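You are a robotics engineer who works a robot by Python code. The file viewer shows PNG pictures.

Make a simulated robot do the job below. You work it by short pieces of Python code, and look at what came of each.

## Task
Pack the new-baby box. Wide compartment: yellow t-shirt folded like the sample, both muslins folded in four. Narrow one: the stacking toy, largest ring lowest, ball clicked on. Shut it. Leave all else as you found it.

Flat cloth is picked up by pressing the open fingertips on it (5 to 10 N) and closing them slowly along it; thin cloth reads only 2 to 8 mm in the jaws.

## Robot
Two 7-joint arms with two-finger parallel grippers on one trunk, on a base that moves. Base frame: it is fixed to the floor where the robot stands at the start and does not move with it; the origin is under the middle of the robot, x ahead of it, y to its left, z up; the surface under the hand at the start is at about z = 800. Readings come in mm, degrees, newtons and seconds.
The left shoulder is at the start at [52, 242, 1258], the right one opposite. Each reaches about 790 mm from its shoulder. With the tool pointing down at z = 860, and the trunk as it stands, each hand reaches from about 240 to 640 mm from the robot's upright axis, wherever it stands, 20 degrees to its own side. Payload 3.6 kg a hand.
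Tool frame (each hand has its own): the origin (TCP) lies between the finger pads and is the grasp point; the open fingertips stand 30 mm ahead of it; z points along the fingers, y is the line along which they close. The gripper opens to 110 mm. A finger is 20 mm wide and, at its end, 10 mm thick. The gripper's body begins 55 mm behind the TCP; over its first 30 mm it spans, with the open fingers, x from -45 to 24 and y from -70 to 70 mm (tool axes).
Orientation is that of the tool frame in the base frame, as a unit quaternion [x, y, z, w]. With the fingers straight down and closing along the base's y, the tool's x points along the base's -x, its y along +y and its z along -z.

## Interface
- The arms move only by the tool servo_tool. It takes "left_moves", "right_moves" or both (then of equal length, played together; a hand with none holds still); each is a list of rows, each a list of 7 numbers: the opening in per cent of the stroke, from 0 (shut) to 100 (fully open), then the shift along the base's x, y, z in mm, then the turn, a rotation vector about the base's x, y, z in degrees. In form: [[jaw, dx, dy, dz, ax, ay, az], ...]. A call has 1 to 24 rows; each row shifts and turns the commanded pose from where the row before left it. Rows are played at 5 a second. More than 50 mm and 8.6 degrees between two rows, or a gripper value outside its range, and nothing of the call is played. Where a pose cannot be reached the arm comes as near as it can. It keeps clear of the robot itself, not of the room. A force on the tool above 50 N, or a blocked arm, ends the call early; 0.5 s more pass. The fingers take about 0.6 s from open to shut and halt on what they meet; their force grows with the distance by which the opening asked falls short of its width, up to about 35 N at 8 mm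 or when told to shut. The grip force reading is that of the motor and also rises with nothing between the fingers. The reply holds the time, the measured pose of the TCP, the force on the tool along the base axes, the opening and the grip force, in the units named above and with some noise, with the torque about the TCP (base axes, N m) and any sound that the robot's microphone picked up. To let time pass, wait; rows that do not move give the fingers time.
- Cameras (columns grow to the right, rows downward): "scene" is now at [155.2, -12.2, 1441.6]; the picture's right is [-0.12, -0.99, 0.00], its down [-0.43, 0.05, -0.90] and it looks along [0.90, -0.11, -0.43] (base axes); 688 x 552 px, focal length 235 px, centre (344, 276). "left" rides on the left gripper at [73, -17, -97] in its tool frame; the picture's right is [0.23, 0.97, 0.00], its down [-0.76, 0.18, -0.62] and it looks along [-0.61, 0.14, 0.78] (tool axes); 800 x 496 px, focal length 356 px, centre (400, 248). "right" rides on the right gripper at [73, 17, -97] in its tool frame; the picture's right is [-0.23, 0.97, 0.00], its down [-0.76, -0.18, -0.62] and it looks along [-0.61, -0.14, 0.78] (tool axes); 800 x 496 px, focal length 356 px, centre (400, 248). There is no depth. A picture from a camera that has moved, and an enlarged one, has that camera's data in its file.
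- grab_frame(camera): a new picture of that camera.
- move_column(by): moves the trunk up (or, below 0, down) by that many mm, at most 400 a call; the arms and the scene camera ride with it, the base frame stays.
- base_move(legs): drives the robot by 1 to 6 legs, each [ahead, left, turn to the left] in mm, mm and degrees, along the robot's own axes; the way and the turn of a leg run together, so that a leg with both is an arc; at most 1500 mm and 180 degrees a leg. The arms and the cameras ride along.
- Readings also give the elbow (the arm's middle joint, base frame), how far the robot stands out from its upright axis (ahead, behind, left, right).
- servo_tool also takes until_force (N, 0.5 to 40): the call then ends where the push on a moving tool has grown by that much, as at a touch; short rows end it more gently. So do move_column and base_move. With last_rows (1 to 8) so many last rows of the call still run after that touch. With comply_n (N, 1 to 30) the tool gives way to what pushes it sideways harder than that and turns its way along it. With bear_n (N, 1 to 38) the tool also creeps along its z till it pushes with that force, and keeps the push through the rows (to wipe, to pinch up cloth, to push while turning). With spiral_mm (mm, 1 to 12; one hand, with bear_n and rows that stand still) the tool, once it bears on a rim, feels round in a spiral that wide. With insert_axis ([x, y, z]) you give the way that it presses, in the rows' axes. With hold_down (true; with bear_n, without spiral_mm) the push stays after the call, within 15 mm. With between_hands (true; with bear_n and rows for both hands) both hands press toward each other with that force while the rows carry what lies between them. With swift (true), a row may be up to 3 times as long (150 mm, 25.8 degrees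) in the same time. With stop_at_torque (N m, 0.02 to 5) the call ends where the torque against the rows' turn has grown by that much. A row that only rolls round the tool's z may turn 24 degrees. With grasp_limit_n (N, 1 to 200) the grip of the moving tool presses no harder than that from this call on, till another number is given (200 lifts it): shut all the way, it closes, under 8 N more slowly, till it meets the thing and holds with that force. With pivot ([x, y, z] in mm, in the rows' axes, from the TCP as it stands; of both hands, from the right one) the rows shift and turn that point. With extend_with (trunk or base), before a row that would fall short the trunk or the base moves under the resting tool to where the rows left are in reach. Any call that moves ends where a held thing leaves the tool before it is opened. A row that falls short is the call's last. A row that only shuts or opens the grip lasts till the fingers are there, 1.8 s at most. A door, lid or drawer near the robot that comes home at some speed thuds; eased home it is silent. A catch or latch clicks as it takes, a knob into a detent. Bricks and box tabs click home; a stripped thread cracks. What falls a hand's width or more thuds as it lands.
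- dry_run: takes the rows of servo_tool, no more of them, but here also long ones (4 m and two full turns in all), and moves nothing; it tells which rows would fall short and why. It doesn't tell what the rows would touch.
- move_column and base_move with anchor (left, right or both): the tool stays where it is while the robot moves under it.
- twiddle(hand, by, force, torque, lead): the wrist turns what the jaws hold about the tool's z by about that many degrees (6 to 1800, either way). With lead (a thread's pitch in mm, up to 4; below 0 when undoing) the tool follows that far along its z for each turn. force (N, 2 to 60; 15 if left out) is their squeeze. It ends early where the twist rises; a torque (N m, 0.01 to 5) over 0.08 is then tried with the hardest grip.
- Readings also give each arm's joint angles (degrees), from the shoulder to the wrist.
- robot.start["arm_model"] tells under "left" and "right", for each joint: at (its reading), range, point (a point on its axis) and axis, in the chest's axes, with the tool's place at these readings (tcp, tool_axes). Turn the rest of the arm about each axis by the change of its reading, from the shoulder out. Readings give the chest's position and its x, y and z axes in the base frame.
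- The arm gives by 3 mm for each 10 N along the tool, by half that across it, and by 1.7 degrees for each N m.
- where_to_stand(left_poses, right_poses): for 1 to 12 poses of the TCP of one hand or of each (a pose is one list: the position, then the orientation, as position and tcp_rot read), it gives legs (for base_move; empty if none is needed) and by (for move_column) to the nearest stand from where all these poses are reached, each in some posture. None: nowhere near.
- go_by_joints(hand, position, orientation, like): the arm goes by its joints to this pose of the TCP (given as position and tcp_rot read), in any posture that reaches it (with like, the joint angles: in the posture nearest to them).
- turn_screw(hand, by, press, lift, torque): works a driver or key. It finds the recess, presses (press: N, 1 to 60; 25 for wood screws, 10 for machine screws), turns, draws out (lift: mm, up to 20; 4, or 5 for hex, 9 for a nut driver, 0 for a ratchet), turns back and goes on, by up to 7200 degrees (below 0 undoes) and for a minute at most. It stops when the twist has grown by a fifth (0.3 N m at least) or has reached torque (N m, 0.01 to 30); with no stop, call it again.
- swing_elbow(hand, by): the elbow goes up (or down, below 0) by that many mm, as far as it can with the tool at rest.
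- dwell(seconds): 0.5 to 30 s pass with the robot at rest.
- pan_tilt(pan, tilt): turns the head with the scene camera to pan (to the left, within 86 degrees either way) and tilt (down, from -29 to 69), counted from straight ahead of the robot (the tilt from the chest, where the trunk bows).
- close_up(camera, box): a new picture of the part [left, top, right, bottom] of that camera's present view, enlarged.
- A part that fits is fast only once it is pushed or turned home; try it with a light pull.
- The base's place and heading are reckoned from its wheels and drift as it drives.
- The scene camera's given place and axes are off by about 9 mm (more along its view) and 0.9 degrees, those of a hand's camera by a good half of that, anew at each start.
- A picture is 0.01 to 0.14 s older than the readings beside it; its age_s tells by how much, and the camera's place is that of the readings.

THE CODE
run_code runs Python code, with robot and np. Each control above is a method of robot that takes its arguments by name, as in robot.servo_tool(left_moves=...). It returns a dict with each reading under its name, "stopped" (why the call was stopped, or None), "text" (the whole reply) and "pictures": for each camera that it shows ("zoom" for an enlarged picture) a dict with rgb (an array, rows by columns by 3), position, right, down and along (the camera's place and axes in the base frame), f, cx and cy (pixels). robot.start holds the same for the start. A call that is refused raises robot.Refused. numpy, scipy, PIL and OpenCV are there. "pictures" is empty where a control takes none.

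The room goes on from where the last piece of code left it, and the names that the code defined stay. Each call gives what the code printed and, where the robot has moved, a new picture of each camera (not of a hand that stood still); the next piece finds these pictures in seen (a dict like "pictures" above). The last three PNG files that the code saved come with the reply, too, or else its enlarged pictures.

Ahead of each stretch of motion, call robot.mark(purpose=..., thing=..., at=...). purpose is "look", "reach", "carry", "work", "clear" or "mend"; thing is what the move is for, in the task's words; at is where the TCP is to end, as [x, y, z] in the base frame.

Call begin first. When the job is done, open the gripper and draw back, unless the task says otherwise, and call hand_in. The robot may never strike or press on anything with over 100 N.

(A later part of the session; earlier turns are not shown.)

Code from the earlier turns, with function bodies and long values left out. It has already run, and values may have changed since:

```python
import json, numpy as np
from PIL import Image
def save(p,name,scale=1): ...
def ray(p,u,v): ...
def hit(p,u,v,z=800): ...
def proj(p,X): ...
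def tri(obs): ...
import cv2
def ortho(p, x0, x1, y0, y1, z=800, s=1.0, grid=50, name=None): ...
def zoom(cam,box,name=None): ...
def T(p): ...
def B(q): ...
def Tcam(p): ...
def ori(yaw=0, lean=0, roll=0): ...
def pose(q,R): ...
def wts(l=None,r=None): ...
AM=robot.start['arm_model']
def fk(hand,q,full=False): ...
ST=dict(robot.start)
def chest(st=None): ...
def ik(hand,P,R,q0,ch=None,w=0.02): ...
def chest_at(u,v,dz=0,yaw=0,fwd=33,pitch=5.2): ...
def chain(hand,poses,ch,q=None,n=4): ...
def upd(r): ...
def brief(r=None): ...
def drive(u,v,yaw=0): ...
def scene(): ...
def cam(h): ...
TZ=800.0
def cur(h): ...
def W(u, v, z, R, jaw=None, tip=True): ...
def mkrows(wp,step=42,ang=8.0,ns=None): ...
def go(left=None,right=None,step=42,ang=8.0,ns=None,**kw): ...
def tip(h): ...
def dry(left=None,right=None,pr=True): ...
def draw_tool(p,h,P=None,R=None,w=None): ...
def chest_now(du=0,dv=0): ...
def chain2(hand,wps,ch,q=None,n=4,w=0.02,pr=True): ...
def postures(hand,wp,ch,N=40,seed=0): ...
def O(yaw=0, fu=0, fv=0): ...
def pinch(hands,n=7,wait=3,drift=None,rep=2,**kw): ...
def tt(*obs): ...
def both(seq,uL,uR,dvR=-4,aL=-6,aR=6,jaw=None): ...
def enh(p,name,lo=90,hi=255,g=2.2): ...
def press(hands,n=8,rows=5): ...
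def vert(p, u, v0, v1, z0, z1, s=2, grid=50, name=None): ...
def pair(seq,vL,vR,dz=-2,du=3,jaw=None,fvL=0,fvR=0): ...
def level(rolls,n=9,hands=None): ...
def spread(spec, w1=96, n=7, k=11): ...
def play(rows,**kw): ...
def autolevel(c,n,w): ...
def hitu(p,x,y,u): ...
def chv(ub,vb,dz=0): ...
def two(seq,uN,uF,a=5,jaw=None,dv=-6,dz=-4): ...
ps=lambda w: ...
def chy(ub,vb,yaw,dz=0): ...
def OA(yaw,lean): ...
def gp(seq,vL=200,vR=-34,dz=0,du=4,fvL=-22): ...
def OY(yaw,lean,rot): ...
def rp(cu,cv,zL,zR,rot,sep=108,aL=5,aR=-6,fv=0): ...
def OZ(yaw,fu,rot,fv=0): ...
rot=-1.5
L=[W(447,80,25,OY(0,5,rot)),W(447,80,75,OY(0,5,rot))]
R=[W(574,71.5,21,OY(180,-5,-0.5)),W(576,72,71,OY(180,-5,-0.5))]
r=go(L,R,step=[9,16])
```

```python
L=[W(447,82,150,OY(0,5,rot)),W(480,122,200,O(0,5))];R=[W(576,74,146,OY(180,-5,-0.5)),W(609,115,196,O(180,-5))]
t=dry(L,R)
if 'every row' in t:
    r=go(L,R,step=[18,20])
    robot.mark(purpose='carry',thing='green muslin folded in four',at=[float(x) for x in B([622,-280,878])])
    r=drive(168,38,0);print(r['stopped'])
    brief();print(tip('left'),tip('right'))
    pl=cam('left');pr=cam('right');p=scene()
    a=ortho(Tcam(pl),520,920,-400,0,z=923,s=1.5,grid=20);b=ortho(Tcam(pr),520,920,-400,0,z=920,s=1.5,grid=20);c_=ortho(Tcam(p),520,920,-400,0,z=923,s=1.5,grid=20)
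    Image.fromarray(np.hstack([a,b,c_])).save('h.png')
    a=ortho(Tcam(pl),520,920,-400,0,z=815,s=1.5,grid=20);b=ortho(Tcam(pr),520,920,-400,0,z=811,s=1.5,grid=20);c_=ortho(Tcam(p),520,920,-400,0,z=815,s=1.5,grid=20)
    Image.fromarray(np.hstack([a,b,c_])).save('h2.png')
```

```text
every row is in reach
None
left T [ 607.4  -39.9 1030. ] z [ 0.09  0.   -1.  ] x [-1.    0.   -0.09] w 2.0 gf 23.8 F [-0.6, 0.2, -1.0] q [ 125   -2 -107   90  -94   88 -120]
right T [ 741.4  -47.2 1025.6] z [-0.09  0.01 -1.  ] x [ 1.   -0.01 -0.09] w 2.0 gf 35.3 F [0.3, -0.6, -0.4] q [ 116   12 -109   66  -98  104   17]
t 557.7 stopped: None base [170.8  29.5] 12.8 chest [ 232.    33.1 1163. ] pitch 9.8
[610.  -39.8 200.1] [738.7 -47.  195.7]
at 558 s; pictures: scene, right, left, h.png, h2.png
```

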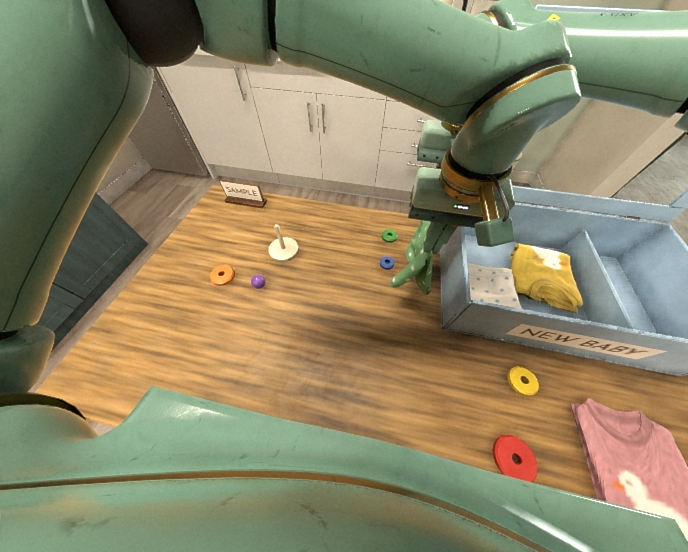

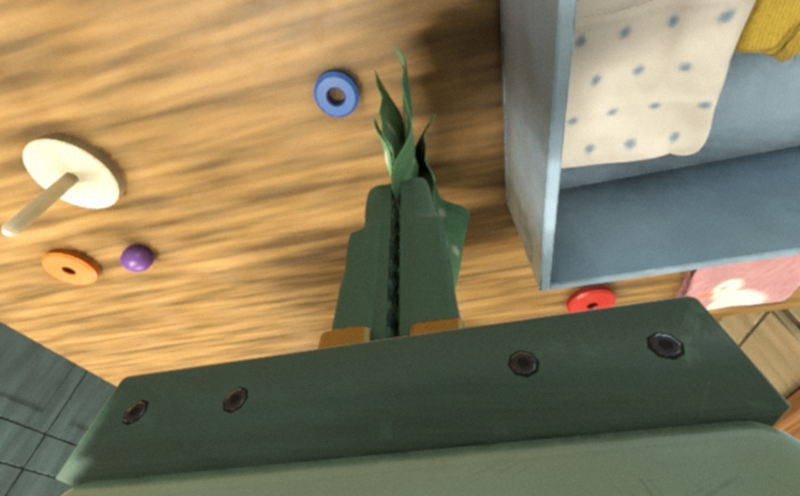

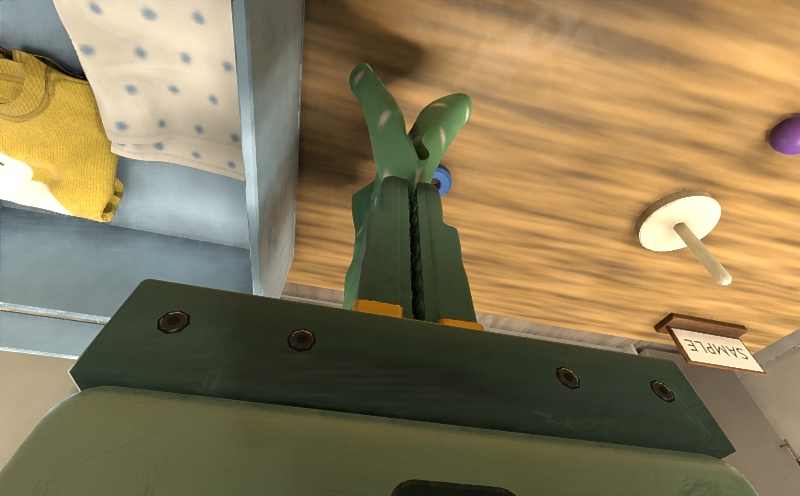

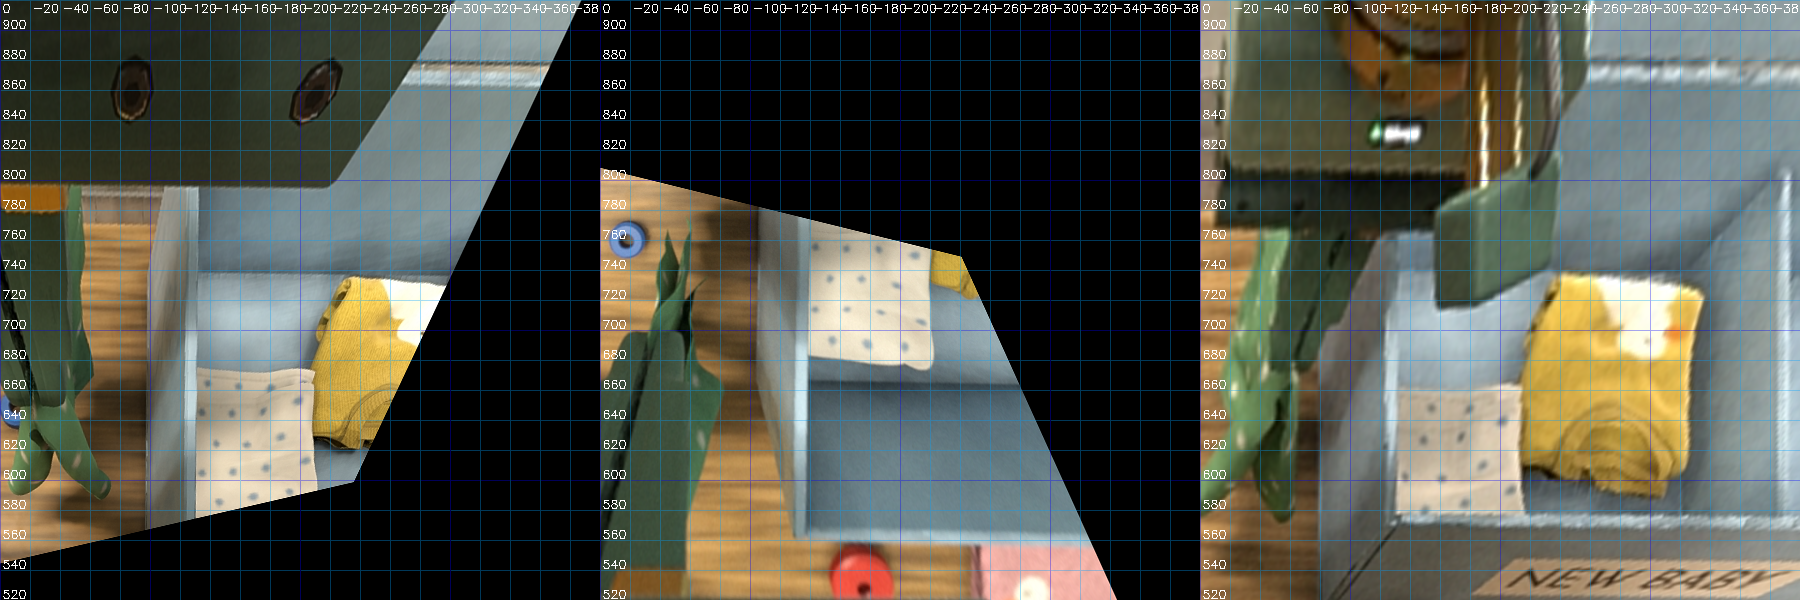

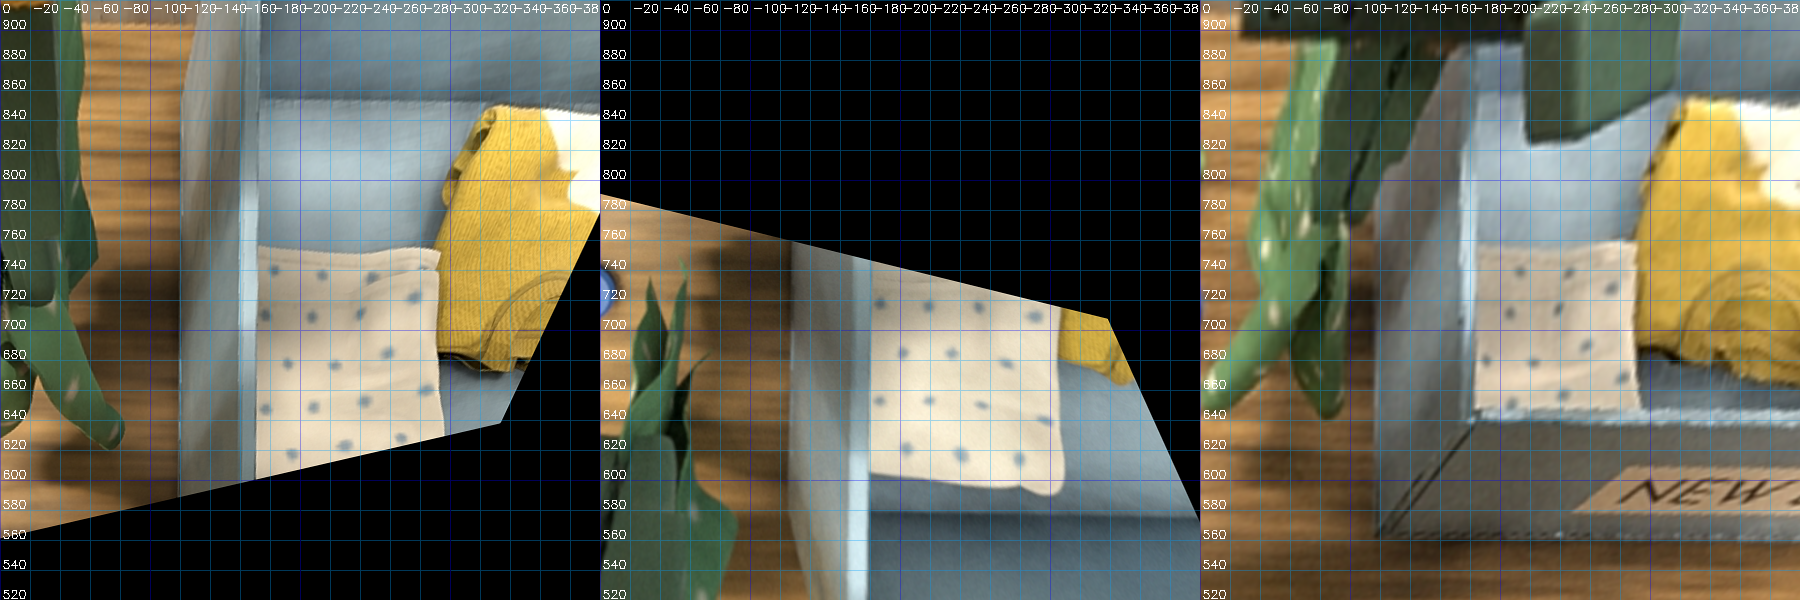

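```python
L,R=two([(-22,150,8)],624,752.5,dv=-7,dz=-4)
t=dry(L,R)
if 'every row' in t:
    r=go(L,R,step=20)
    r=upd(robot.base_move(legs=[[0,-172,0]]));print(r['text'][-300:] if r['stopped'] else '')
    brief();print(tip('left'),tip('right'))
    zoom('scene',[340,200,480,312],'z.png')
```

```text
every row is in reach

left T [ 621.3 -201.4  979.1] z [ 0.09  0.14 -0.99] x [-1.    0.   -0.09] w 2.0 gf 23.9 F [-0.3, 0.3, -0.9] q [ 122   -6 -114   85  -97   90 -122]
right T [ 755.2 -208.6  974.9] z [-0.09  0.14 -0.99] x [ 1.    0.   -0.09] w 2.0 gf 34.7 F [-0.1, -0.5, -0.1] q [ 108   13 -105   63  -96   95   18]
t 562.4 stopped: None base [ 166.8 -140.7] 12.9 chest [ 232.1 -141.9 1163.1] pitch 9.8
[ 623.9 -197.1  149.5] [ 752.5 -204.4  145.3]
at 563 s; pictures: scene, right, left, z.png
```

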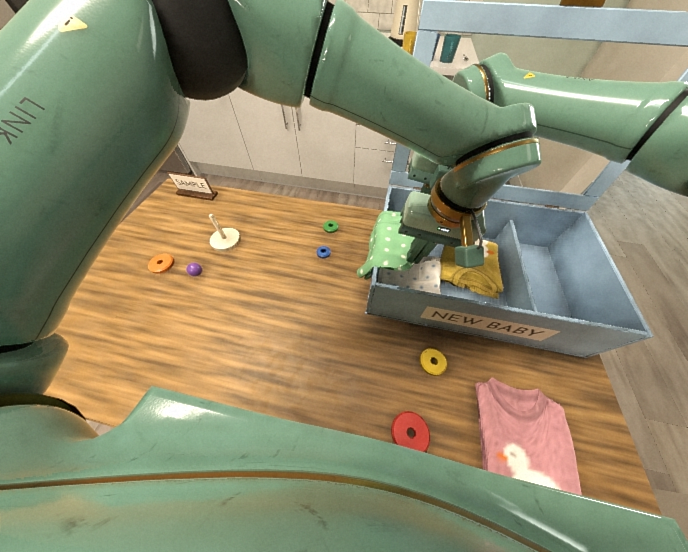

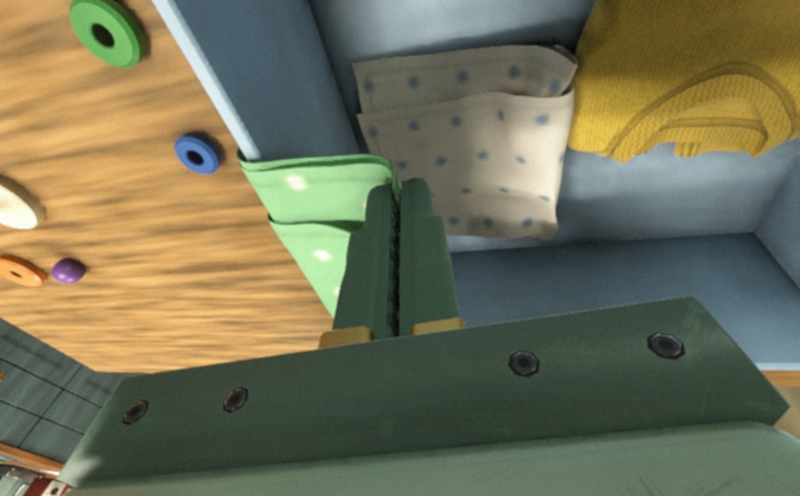

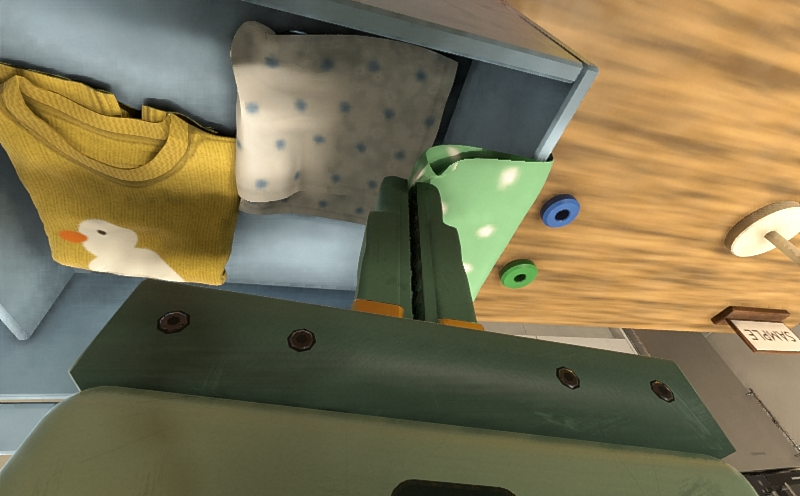

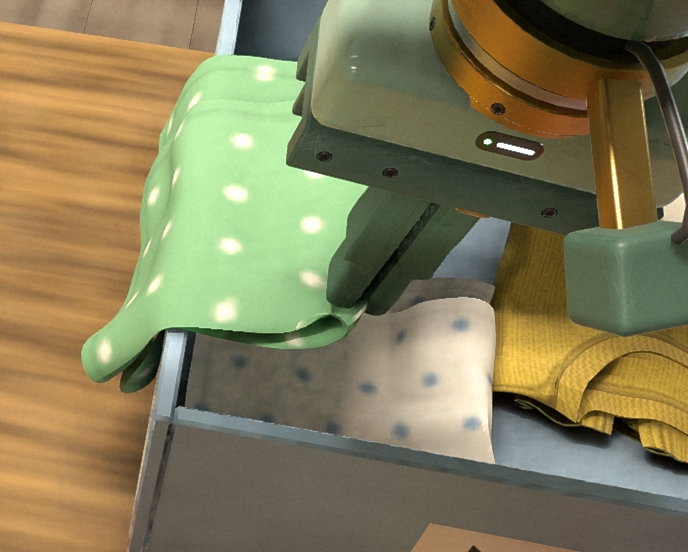

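```python
seq=[(-206,108,10),(-230,86,10),(-252,70,8),(-272,56,6)]
L,R=two(seq,624,752.5,dv=-7,dz=-4)
t=dry(L,R)
if 'every row' in t:
    r=go(L,R,step=[14,7,7,9])
    brief()
    zoom('scene',[350,200,490,312],'z.png')
```

```text
every row is in reach
left T [ 620.9 -276.2  886.2] z [ 0.09  0.1  -0.99] x [-1.   -0.   -0.09] w 2.0 gf 23.1 F [-0.4, 0.0, -0.7] q [ 107  -20 -117   66 -102   85 -121]
right T [ 754.8 -282.3  881.6] z [-0.09  0.1  -0.99] x [ 1.   -0.   -0.09] w 2.0 gf 34.9 F [0.3, -0.8, -0.1] q [ 100   21 -108   66 -100   87   16]
t 566.6 stopped: None base [ 166.7 -140.8] 12.9 chest [ 232.1 -142.3 1163.3] pitch 9.8
at 567 s; pictures: scene, right, left, z.png
```

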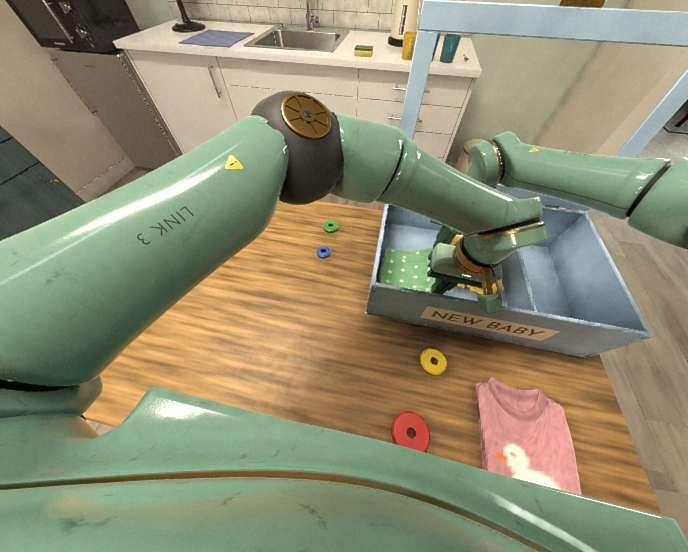

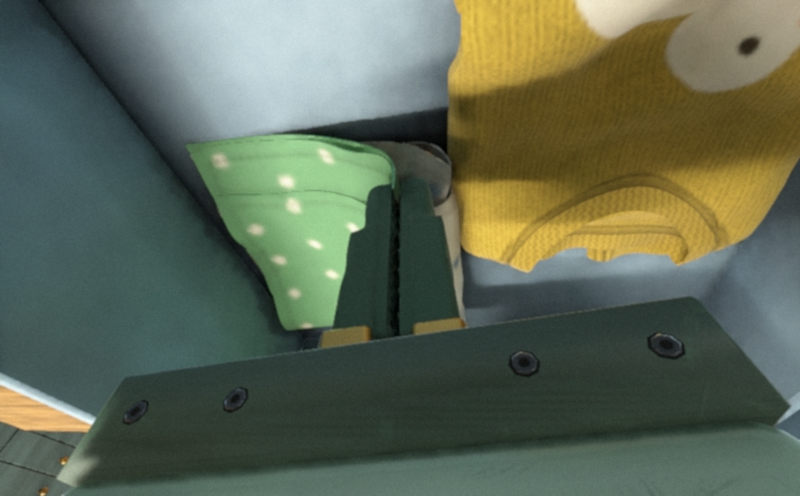

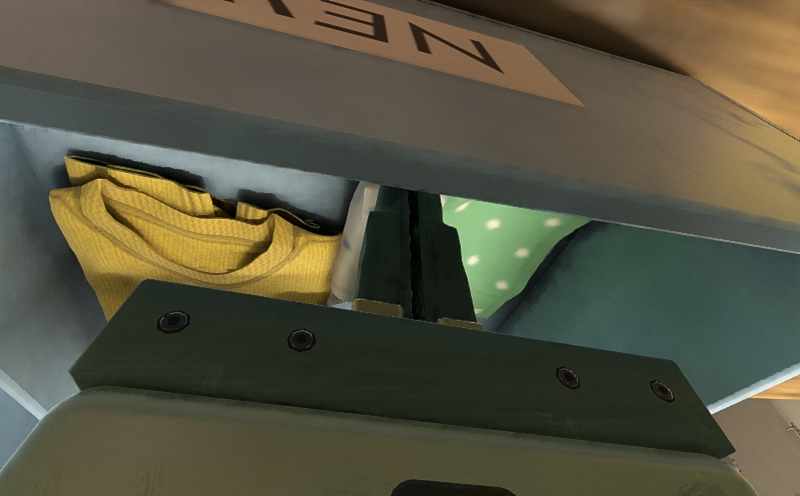

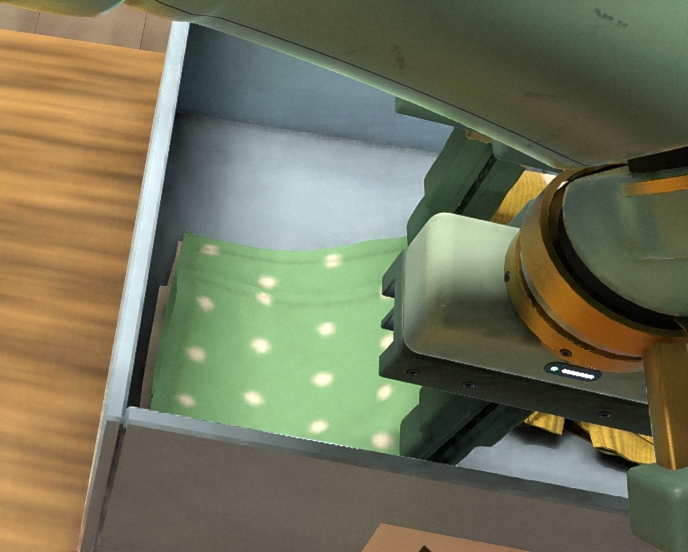

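```python
L=[W(624,-280,42,O(0,5,5)),W(624,-280,44,O(0,5,5),16),W(624,-281,60,O(0,5,4),26),W(615,-270,125,O(0,5,0),30),W(560,-190,190,O(20,3,0),40)]
R=[W(752.5,-287,38,O(180,-5,5)),W(752.5,-287,40,O(180,-5,5),16),W(752,-288,57,O(180,-5,4),26),W(748,-292,122,O(180,-5,0),30),W(715,-330,190,O(205,-3,0),40)]
t=dry(L,R)
if 'every row' in t:
    r=go(L[:1],R[:1],step=8)
    robot.mark(purpose='clear',thing='green muslin',at=[float(x) for x in L[-1][0]])
    r=go(L[1:],R[1:],step=[8,10,30,38],ns=[2,2,0,0])
    brief()
    zoom('scene',[350,200,490,312],'z.png')
    pr=cam('right');ortho(Tcam(pr),560,800,-470,-110,z=820,s=2.5,grid=20,name='o.png')
```

```text
every row is in reach
left T [ 558.5 -189.4 1020. ] z [ 0.05  0.   -1.  ] x [-0.94 -0.34 -0.05] w 41.0 gf 0.1 F [-0.4, -0.2, -1.0] q [ 124    4 -104  104  -98   88  -91]
right T [ 716.6 -329.8 1020. ] z [-0.05 -0.01 -1.  ] x [ 0.9   0.43 -0.05] w 41.0 gf 0.0 F [-0.1, -0.6, -0.3] q [ 120   32 -112   85 -101  100   -8]
t 570.8 stopped: None base [ 166.7 -140.8] 12.9 chest [ 231.7 -142.1 1163.3] pitch 9.8
at 571 s; pictures: scene, right, left, z.png, o.png
```

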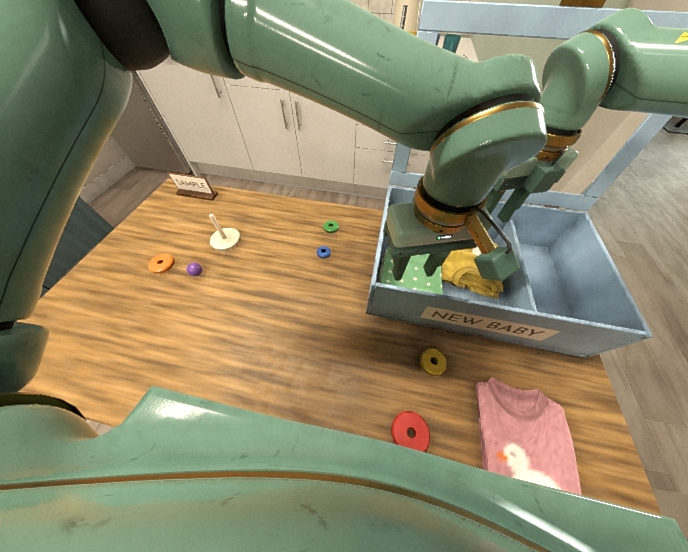

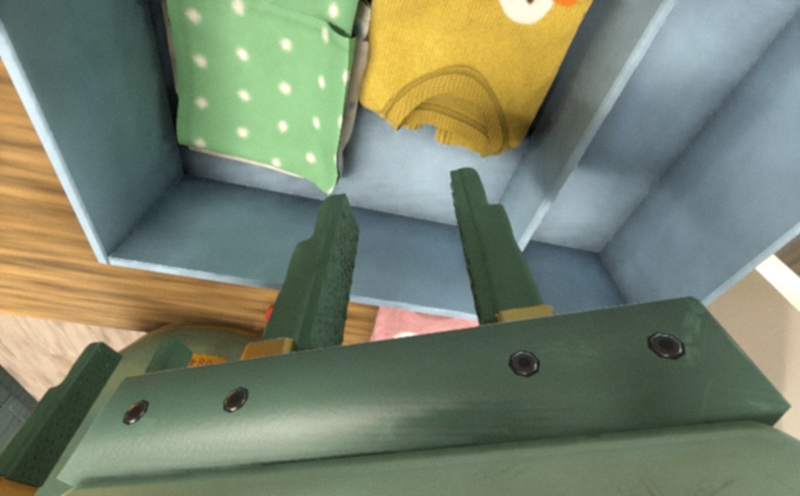

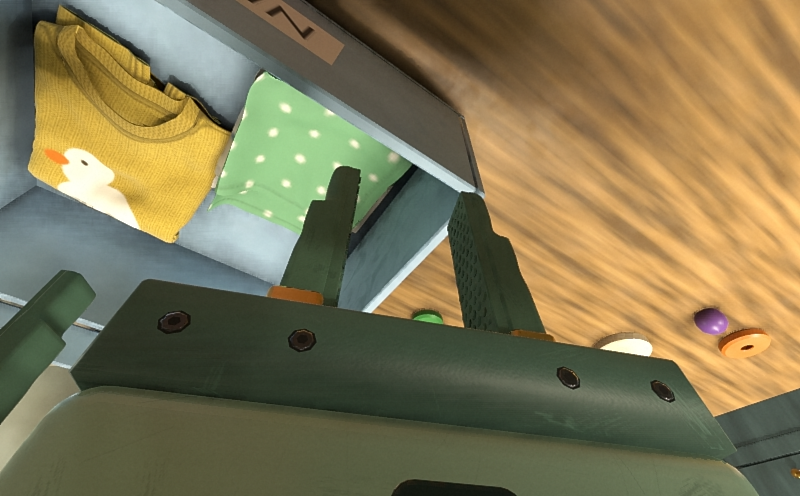

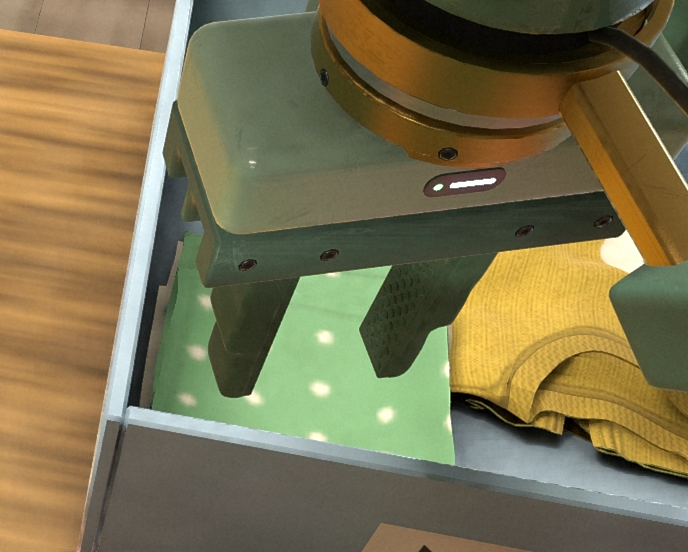

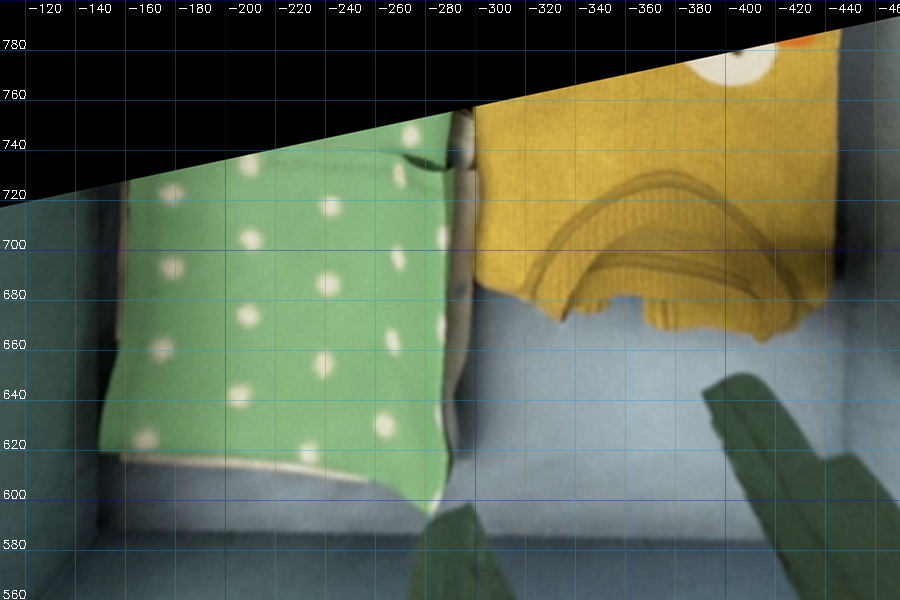

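```python
zr=zoom('right',[160,0,400,210],'zr.png');zl=zoom('left',[190,50,430,250],'zl.png');pl=cam('left');pr=cam('right');p=scene()
```

```text
at 571 s; pictures: zr.png, zl.png
```

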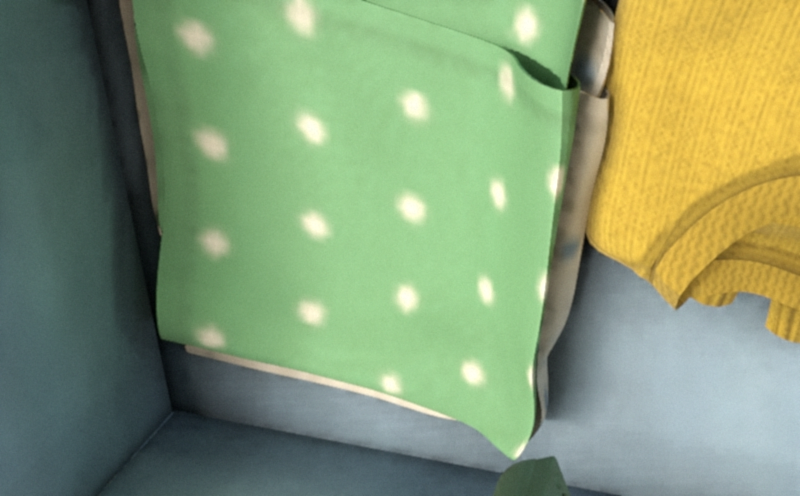

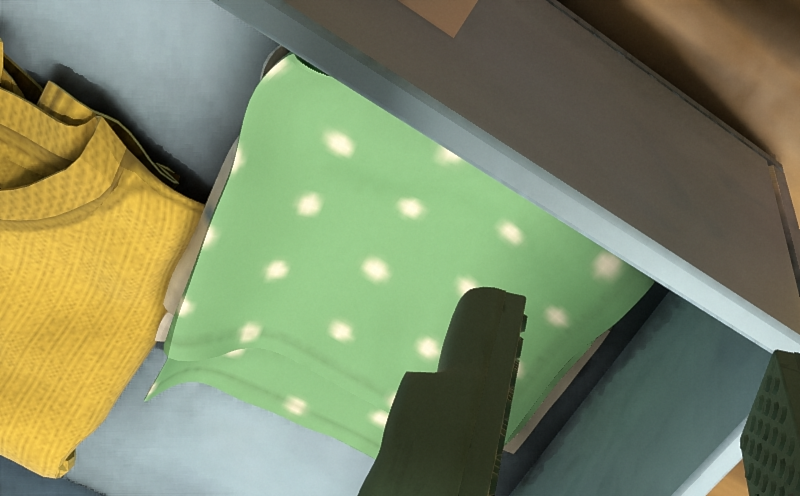

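```python
for a,b in[((517,455),(288,56)),((473,372),(339,143)),((486,289),(309,204)),((498,193),(276,270)),((553,181),(208,237)),((542,285),(236,160)),((407,298),(411,208)),((412,207),(375,270)),((312,312),(510,233)),((210,336),(607,266)),((566,90),(168,358))]:
    print(a,tt((zr,*a),(zl,*b)))
```

```text
(517, 455) (array([ 609.9, -281.9,   38.6]), [array([-9.7, -4.2]), array([-11.9, -10.4])])
(473, 372) (array([ 632.8, -261.4,   23.6]), [array([-9.8, -4. ]), array([-9.6, -8.7])])
(486, 289) (array([ 662.6, -263.2,   16.1]), [array([-10.3,  -4.4]), array([-9.1, -7.9])])
(498, 193) (array([ 695.6, -264.9,   13.7]), [array([-11. ,  -5.1]), array([-8.6, -7.2])])
(553, 181) (array([ 700.9, -286.7,    9.4]), [array([1.8, 0.9]), array([1.6, 1.3])])
(542, 285) (array([ 665.3, -286.4,   11.4]), [array([0.9, 0.4]), array([0.9, 0.8])])
(407, 298) (array([ 648.6, -232.7,    6.7]), [array([-10.9,  -4. ]), array([-8.5, -8.4])])
(412, 207) (array([ 681. , -233.9,    3.4]), [array([-11.1,  -4.5]), array([-7.7, -7.4])])
(312, 312) (array([ 636.1, -198.2,    8.5]), [array([-10.8,  -3.3]), array([-7.2, -8. ])])
(210, 336) (array([ 623.1, -163.7,   18. ]), [array([-11. ,  -2.5]), array([-6.4, -7.8])])
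(566, 90) (array([ 736.3, -285.2,   38.4]), [array([-15. ,  -7.8]), array([-11.2,  -8. ])])
at 571 s; pictures: none, as the robot has not moved
```

```python
p=scene(); save(p,'s0.png')
brief()
```

```text
left T [ 558.5 -189.4 1020. ] z [ 0.05  0.   -1.  ] x [-0.94 -0.34 -0.05] w 41.0 gf 0.1 F [-0.4, -0.2, -1.0] q [ 124    4 -104  104  -98   88  -91]
right T [ 716.6 -329.8 1020. ] z [-0.05 -0.01 -1.  ] x [ 0.9   0.43 -0.05] w 41.0 gf 0.0 F [-0.1, -0.6, -0.3] q [ 120   32 -112   85 -101  100   -8]
t 570.8 stopped: None base [ 166.7 -140.8] 12.9 chest [ 231.7 -142.1 1163.3] pitch 9.8
at 571 s; pictures: s0.png
```

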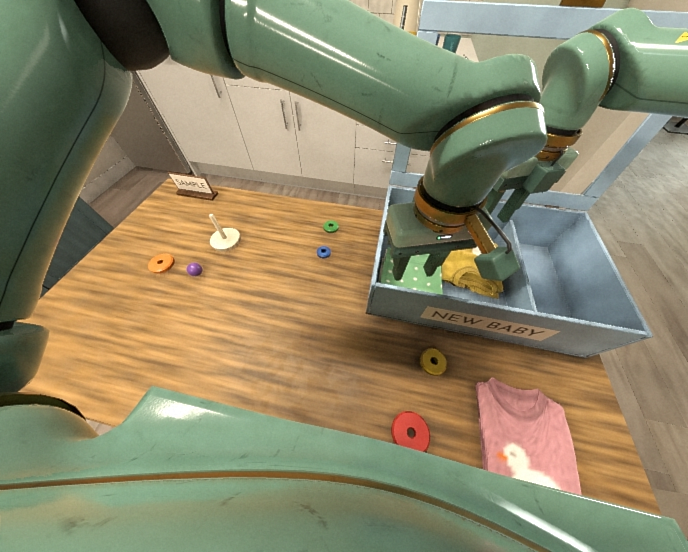

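```python
z1=zoom('scene',[140,195,260,291],'z1.png')
z2=zoom('scene',[290,200,370,264],'z2.png')
z3=zoom('scene',[350,335,500,455],'z3.png')
print(z1['rgb'].shape,z1['f'],z1['cx'],z1['cy'])
```

```text
(552, 688, 3) 1345.0 1169.6 465.2
at 571 s; pictures: z1.png, z2.png, z3.png
```

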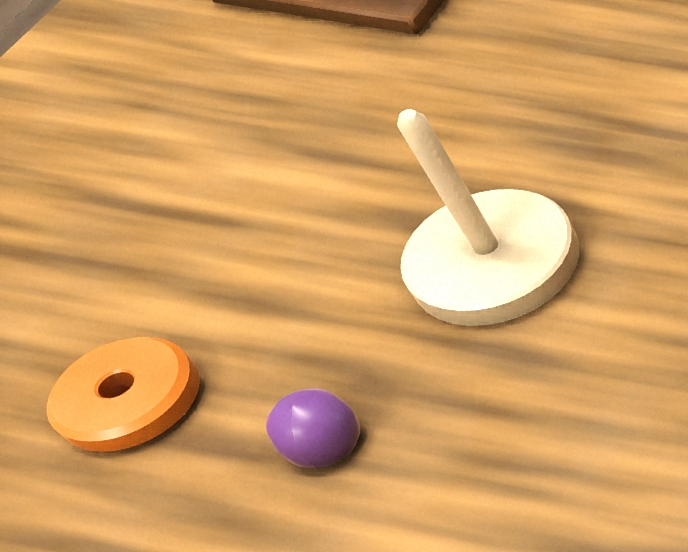

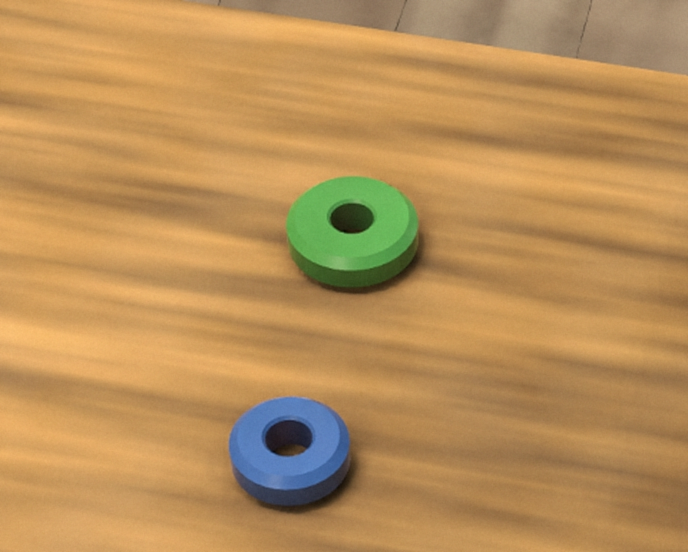

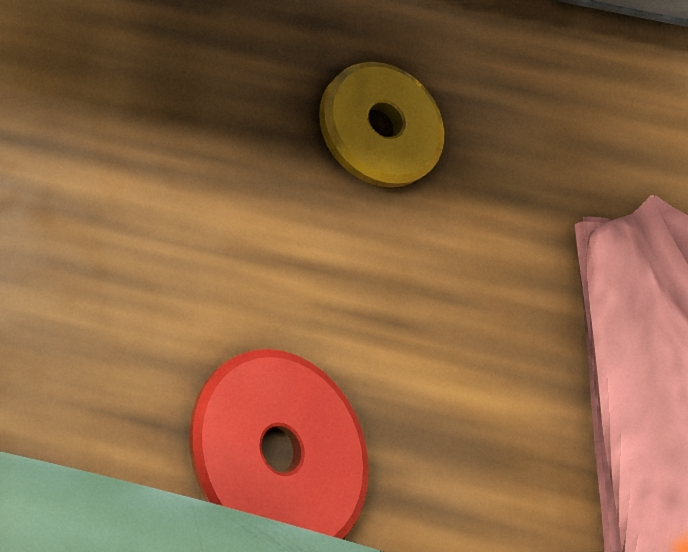

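```python
def show(p,uc,vc,z,r=50,s=4,grid=10):
    return ortho(Tcam(p),uc-r,uc+r,vc-r,vc+r,z=TZ+z,s=s,grid=0)
def H(p,x,y,z): return T(hit(p,x,y,TZ+z))[:2]
for zz in (10,14,18):
    print(zz,'red',H(z3,281,449,zz),'yel',H(z3,386,120,zz),'green',H(z2,352,216,zz),'blue',H(z2,288,436,zz),'or',H(z1,115,383,zz),'base',H(z1,485,245,zz),'ball',H(z1,313,428,zz))
# post top
for zz in (80,85,90,95,100,105): print(zz,H(z1,408,116,zz))
ims=[show(z3,*H(z3,281,449,14),14),show(z1,*H(z1,115,383,14),14),show(z3,*H(z3,386,120,14),14),show(z2,*H(z2,352,216,14),14),show(z2,*H(z2,288,436,14),14),show(z1,*H(z1,485,245,14),14)]
for im in ims:
    for k in range(0,400,40):
        cv2.line(im,(k,196),(k,204),(255,255,255),1);cv2.line(im,(196,k),(204,k),(255,255,255),1)
Image.fromarray(np.vstack([np.hstack(ims[:3]),np.hstack(ims[3:])])).save('o.png')
```

```text
10 red [ 360.7 -238.8] yel [ 490.6 -277.9] green [821.3  13.9] blue [723.1  10.8] or [600.5 415.8] base [712.4 292.9] ball [596.2 314.5]
14 red [ 360.5 -237.9] yel [ 489.3 -276.7] green [817.2  12.8] blue [719.9   9.6] or [598.3 411.3] base [709.3 289.4] ball [594.  310.8]
18 red [ 360.3 -237. ] yel [ 488.1 -275.4] green [813.2  11.6] blue [716.7   8.5] or [596.1 406.9] base [706.2 286. ] ball [591.9 307.2]
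80 [723.1 303.9]
85 [718.4 298.7]
90 [713.7 293.5]
95 [709.  288.3]
100 [704.3 283.1]
105 [699.6 277.9]
Traceback (most recent call last):
  File "code219", line 12, in <module>
    Image.fromarray(np.vstack([np.hstack(ims[:3]),np.hstack(ims[3:])])).save('o.png')
                               ~~~~~~~~~^^^^^^^^^
ValueError: all the input array dimensions except for the concatenation axis must match exactly, but along dimension 0, the array at index 0 has size 400 and the array at index 2 has size 399
at 571 s; pictures: none, as the robot has not moved
```

```python
def show(p,uc,vc,z,r=50,s=4):
    uc=int(round(uc));vc=int(round(vc))
    return ortho(Tcam(p),uc-r,uc+r,vc-r,vc+r,z=TZ+z,s=s,grid=0)
ims=[show(z3,*H(z3,281,449,14),14),show(z1,*H(z1,115,383,14),14),show(z3,*H(z3,386,120,14),14),show(z2,*H(z2,352,216,14),14),show(z2,*H(z2,288,436,14),14),show(z1,*H(z1,485,245,14),14)]
for im in ims:
    for k in range(0,400,40):
        cv2.line(im,(k,196),(k,204),(255,255,255),1);cv2.line(im,(196,k),(204,k),(255,255,255),1)
Image.fromarray(np.vstack([np.hstack(ims[:3]),np.hstack(ims[3:])])).save('o.png')
zb=zoom('scene',[170,250,220,290],'zb.png'); zp=zoom('scene',[190,205,255,257],'zp.png')
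```

```text
at 571 s; pictures: o.png, zb.png, zp.png
```

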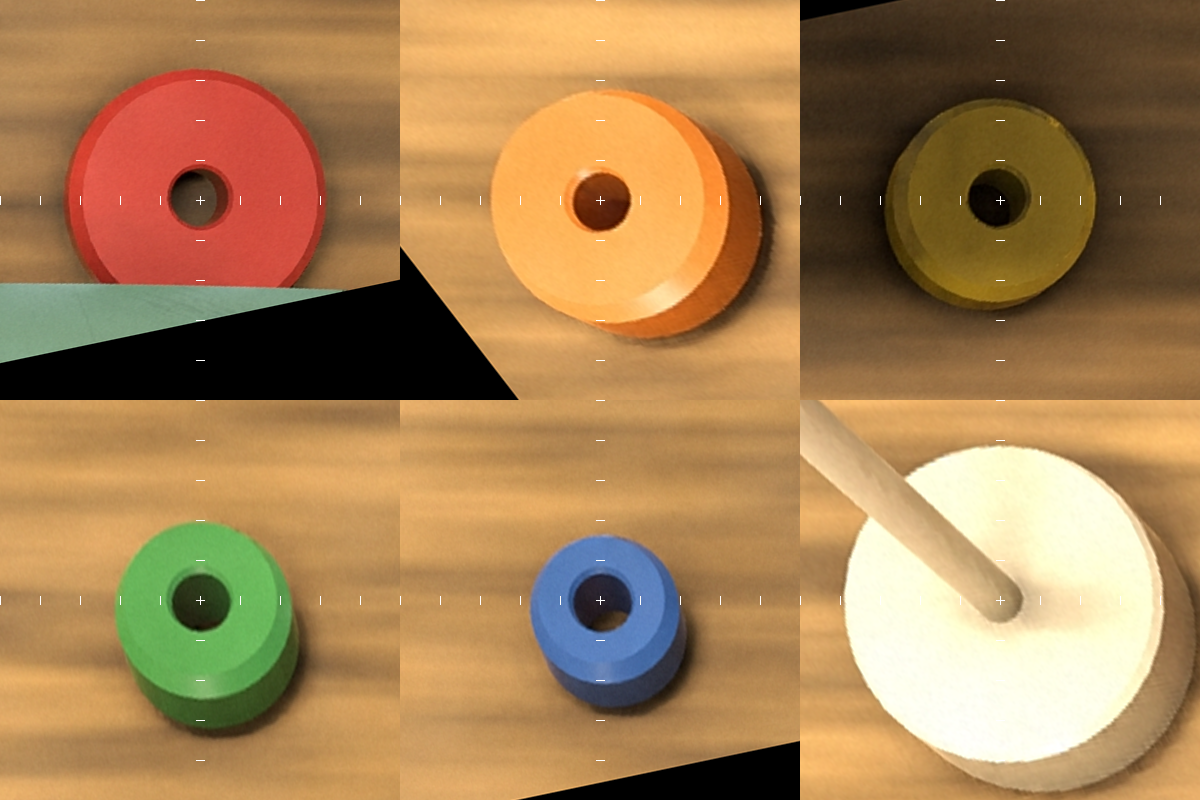

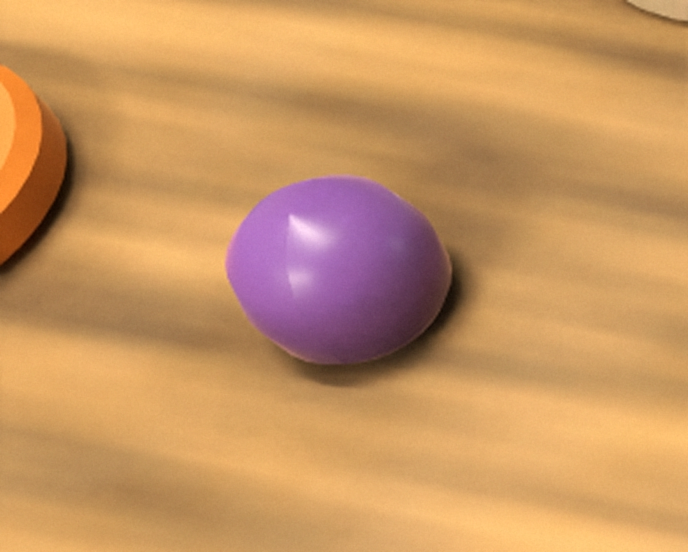

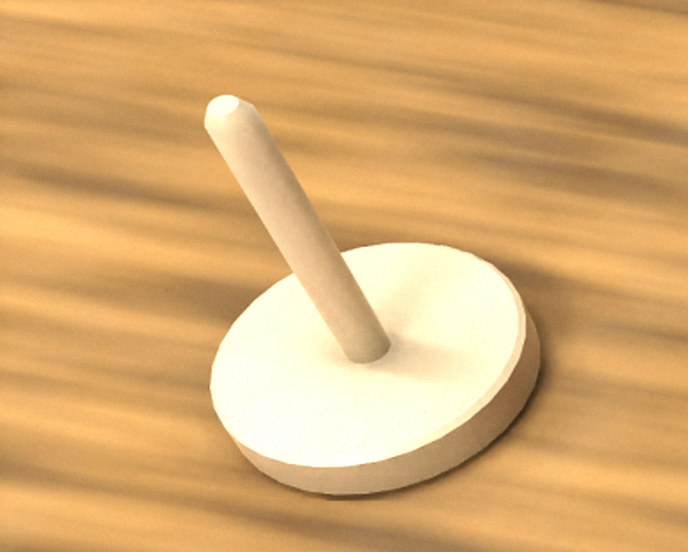

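```python
print(AM['left']['range'],AM['right']['range'])
print(ST['stands out'] if 'stands out' in ST else [k for k in ST])
for st in [(167,-141),(100,-141),(60,-141),(60,-180)]:
    print('stand',st)
    ch=chy(st[0],st[1],0)
    for yaw in (-30,0,20):
        print(' yaw',yaw); chain2('left',[W(380,-230,120,O(yaw)),W(358,-240,3,O(yaw))],ch)
print('R')
for yaw in (180,135,90,45,0):
    print(' yaw',yaw); chain2('right',[W(600,-300,190,O((205+yaw)/2)),W(490,-283,160,O(yaw)),W(490,-283,0,O(yaw))],chy(167,-141,0))
```

```text
[[-66.0, 170.0], [-23.0, 147.0], [-147.0, 147.0], [2.0, 144.0], [-164.0, 164.0], [-164.0, 164.0], [-172.0, 172.0]] [[-66.0, 170.0], [-23.0, 147.0], [-147.0, 147.0], [2.0, 144.0], [-164.0, 164.0], [-164.0, 164.0], [-172.0, 172.0]]
[650.0, 330.0, 300.0, 460.0]
stand (167, -141)
 yaw -30
left [ 380. -230.  950.] [ 119  -15 -102  119 -104   79 -102] err 0 0 elbow [ 532.   -9. 1249.]
left [ 358. -240.  833.] [  97  -21 -116  113 -126   81  -96] err 0 0 elbow [ 532.  -37. 1134.]
 yaw 0
left [ 380. -230.  950.] [ 117  -15 -101  119 -106   81  -72] err 0 0 elbow [ 535.   -7. 1241.]
left [ 358. -240.  833.] [  97  -21 -115  113 -126   81  -66] err 0 0 elbow [ 532.  -37. 1134.]
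 yaw 20
left [ 380. -230.  950.] [ 115  -14 -101  119 -107   83  -53] err 0 0 elbow [ 537.   -6. 1235.]
left [ 358. -240.  833.] [  97  -21 -115  113 -126   81  -46] err 0 0 elbow [ 532.  -37. 1134.]
stand (100, -141)
 yaw -30
left [ 380. -230.  950.] [ 118   -9 -105  112 -102   79 -116] err 0 0 elbow [ 475.   21. 1247.]
left [ 358. -240.  833.] [ 104  -18 -119  107 -114   70 -105] err 0 0 elbow [ 474.  -19. 1169.]
 yaw 0
left [ 380. -230.  950.] [ 116   -9 -104  112 -103   81  -86] err 0 0 elbow [ 477.   23. 1241.]
left [ 358. -240.  833.] [ 103  -17 -118  107 -116   72  -76] err 0 0 elbow [ 476.  -16. 1163.]
 yaw 20
left [ 380. -230.  950.] [ 115   -9 -104  112 -105   83  -66] err 0 0 elbow [ 479.   24. 1236.]
left [ 358. -240.  833.] [ 102  -16 -117  107 -117   74  -56] err 0 0 elbow [ 477.  -13. 1158.]
stand (60, -141)
 yaw -30
left [ 380. -230.  950.] [ 117   -7 -107  107 -100   80 -124] err 0 0 elbow [ 439.   34. 1244.]
left [ 358. -240.  833.] [ 104  -14 -119  102 -112   71 -114] err 0 0 elbow [ 440.   -3. 1167.]
 yaw 0
left [ 380. -230.  950.] [ 116   -7 -106  107 -102   81  -94] err 0 0 elbow [ 441.   35. 1239.]
left [ 358. -240.  833.] [ 103  -14 -118  102 -113   72  -84] err 0 0 elbow [ 442.   -0. 1162.]
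 yaw 20
left [ 380. -230.  950.] [ 115   -6 -105  107 -103   83  -75] err 0 0 elbow [ 442.   36. 1235.]
left [ 358. -240.  833.] [ 102  -13 -117  102 -115   74  -65] err 0 0 elbow [ 442.    2. 1157.]
stand (60, -180)
 yaw -30
left [ 380. -230.  950.] [ 118    0 -108  114 -102   79 -122] err 0 0 elbow [ 443.   30. 1250.]
left [ 358. -240.  833.] [ 104   -8 -120  110 -116   70 -111] err 0 0 elbow [ 450.   -9. 1171.]
 yaw 0
left [ 380. -230.  950.] [ 117    0 -107  114 -103   80  -93] err 0 0 elbow [ 445.   32. 1244.]
left [ 358. -240.  833.] [ 103   -7 -119  110 -117   72  -82] err 0 0 elbow [ 451.   -5. 1164.]
 yaw 20
left [ 380. -230.  950.] [ 116    0 -106  114 -105   82  -73] err 0 0 elbow [ 447.   34. 1239.]
left [ 358. -240.  833.] [ 102   -7 -118  110 -118   74  -63] err 0 0 elbow [ 451.   -3. 1160.]
R
 yaw 180
right [ 600. -300. 1020.] [ 122   40 -107  117 -105   97   31] err 0 0 elbow [ 490. -565. 1249.]
right [ 490. -283.  990.] [ 117   41 -103  140 -111   95   68] err 0 0 elbow [ 494. -568. 1230.]
right [ 490. -283.  830.] [  96   36 -119  133 -138   83   77] err 0 0 elbow [ 515. -549. 1131.]
 yaw 135
right [ 600. -300. 1020.] [ 121   41 -105  117 -107   98   53] err 0 0 elbow [ 492. -566. 1244.]
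right [ 490. -283.  990.] [ 114   42  -99  140 -114   99  112] err 0 0 elbow [ 497. -570. 1216.]
right [ 490. -283.  830.] [  93   38 -116  133 -140   86  120] err 0 0 elbow [ 510. -554. 1119.]
 yaw 90
right [ 600. -300. 1020.] [ 119   41 -104  117 -108  100   76] err 0 0 elbow [ 492. -567. 1239.]
right [ 490. -283.  990.] [ 109   42  -95  140 -116  103  155] err 0 0 elbow [ 498. -572. 1200.]
right [ 490. -283.  830.] [  90   39 -112  133 -142   90  162] err 0 0 elbow [ 504. -559. 1105.]
 yaw 45
right [ 600. -300. 1020.] [ 118   41 -102  117 -109  101   98] err 0 0 elbow [ 494. -568. 1233.]
right [ 490. -283.  990.] [  75   36  -60  140 -155  152  170] err 0 0 elbow [ 500. -548. 1062.]
right [ 490. -283.  830.] [  54   42  -71  130 -162  123  170] err 7 5 elbow [ 433. -571.  987.]
 yaw 0
right [ 600. -300. 1020.] [ 116   41 -100  117 -111  103  120] err 0 0 elbow [ 495. -569. 1227.]
right [ 490. -283.  990.] [  58   40  -39  133 -162  162  170] err 39 23 elbow [ 453. -569. 1010.]
right [ 490. -283.  830.] [  28   38  -35  123 -162  133  170] err 34 28 elbow [ 355. -564.  926.]
at 571 s; pictures: none, as the robot has not moved
```

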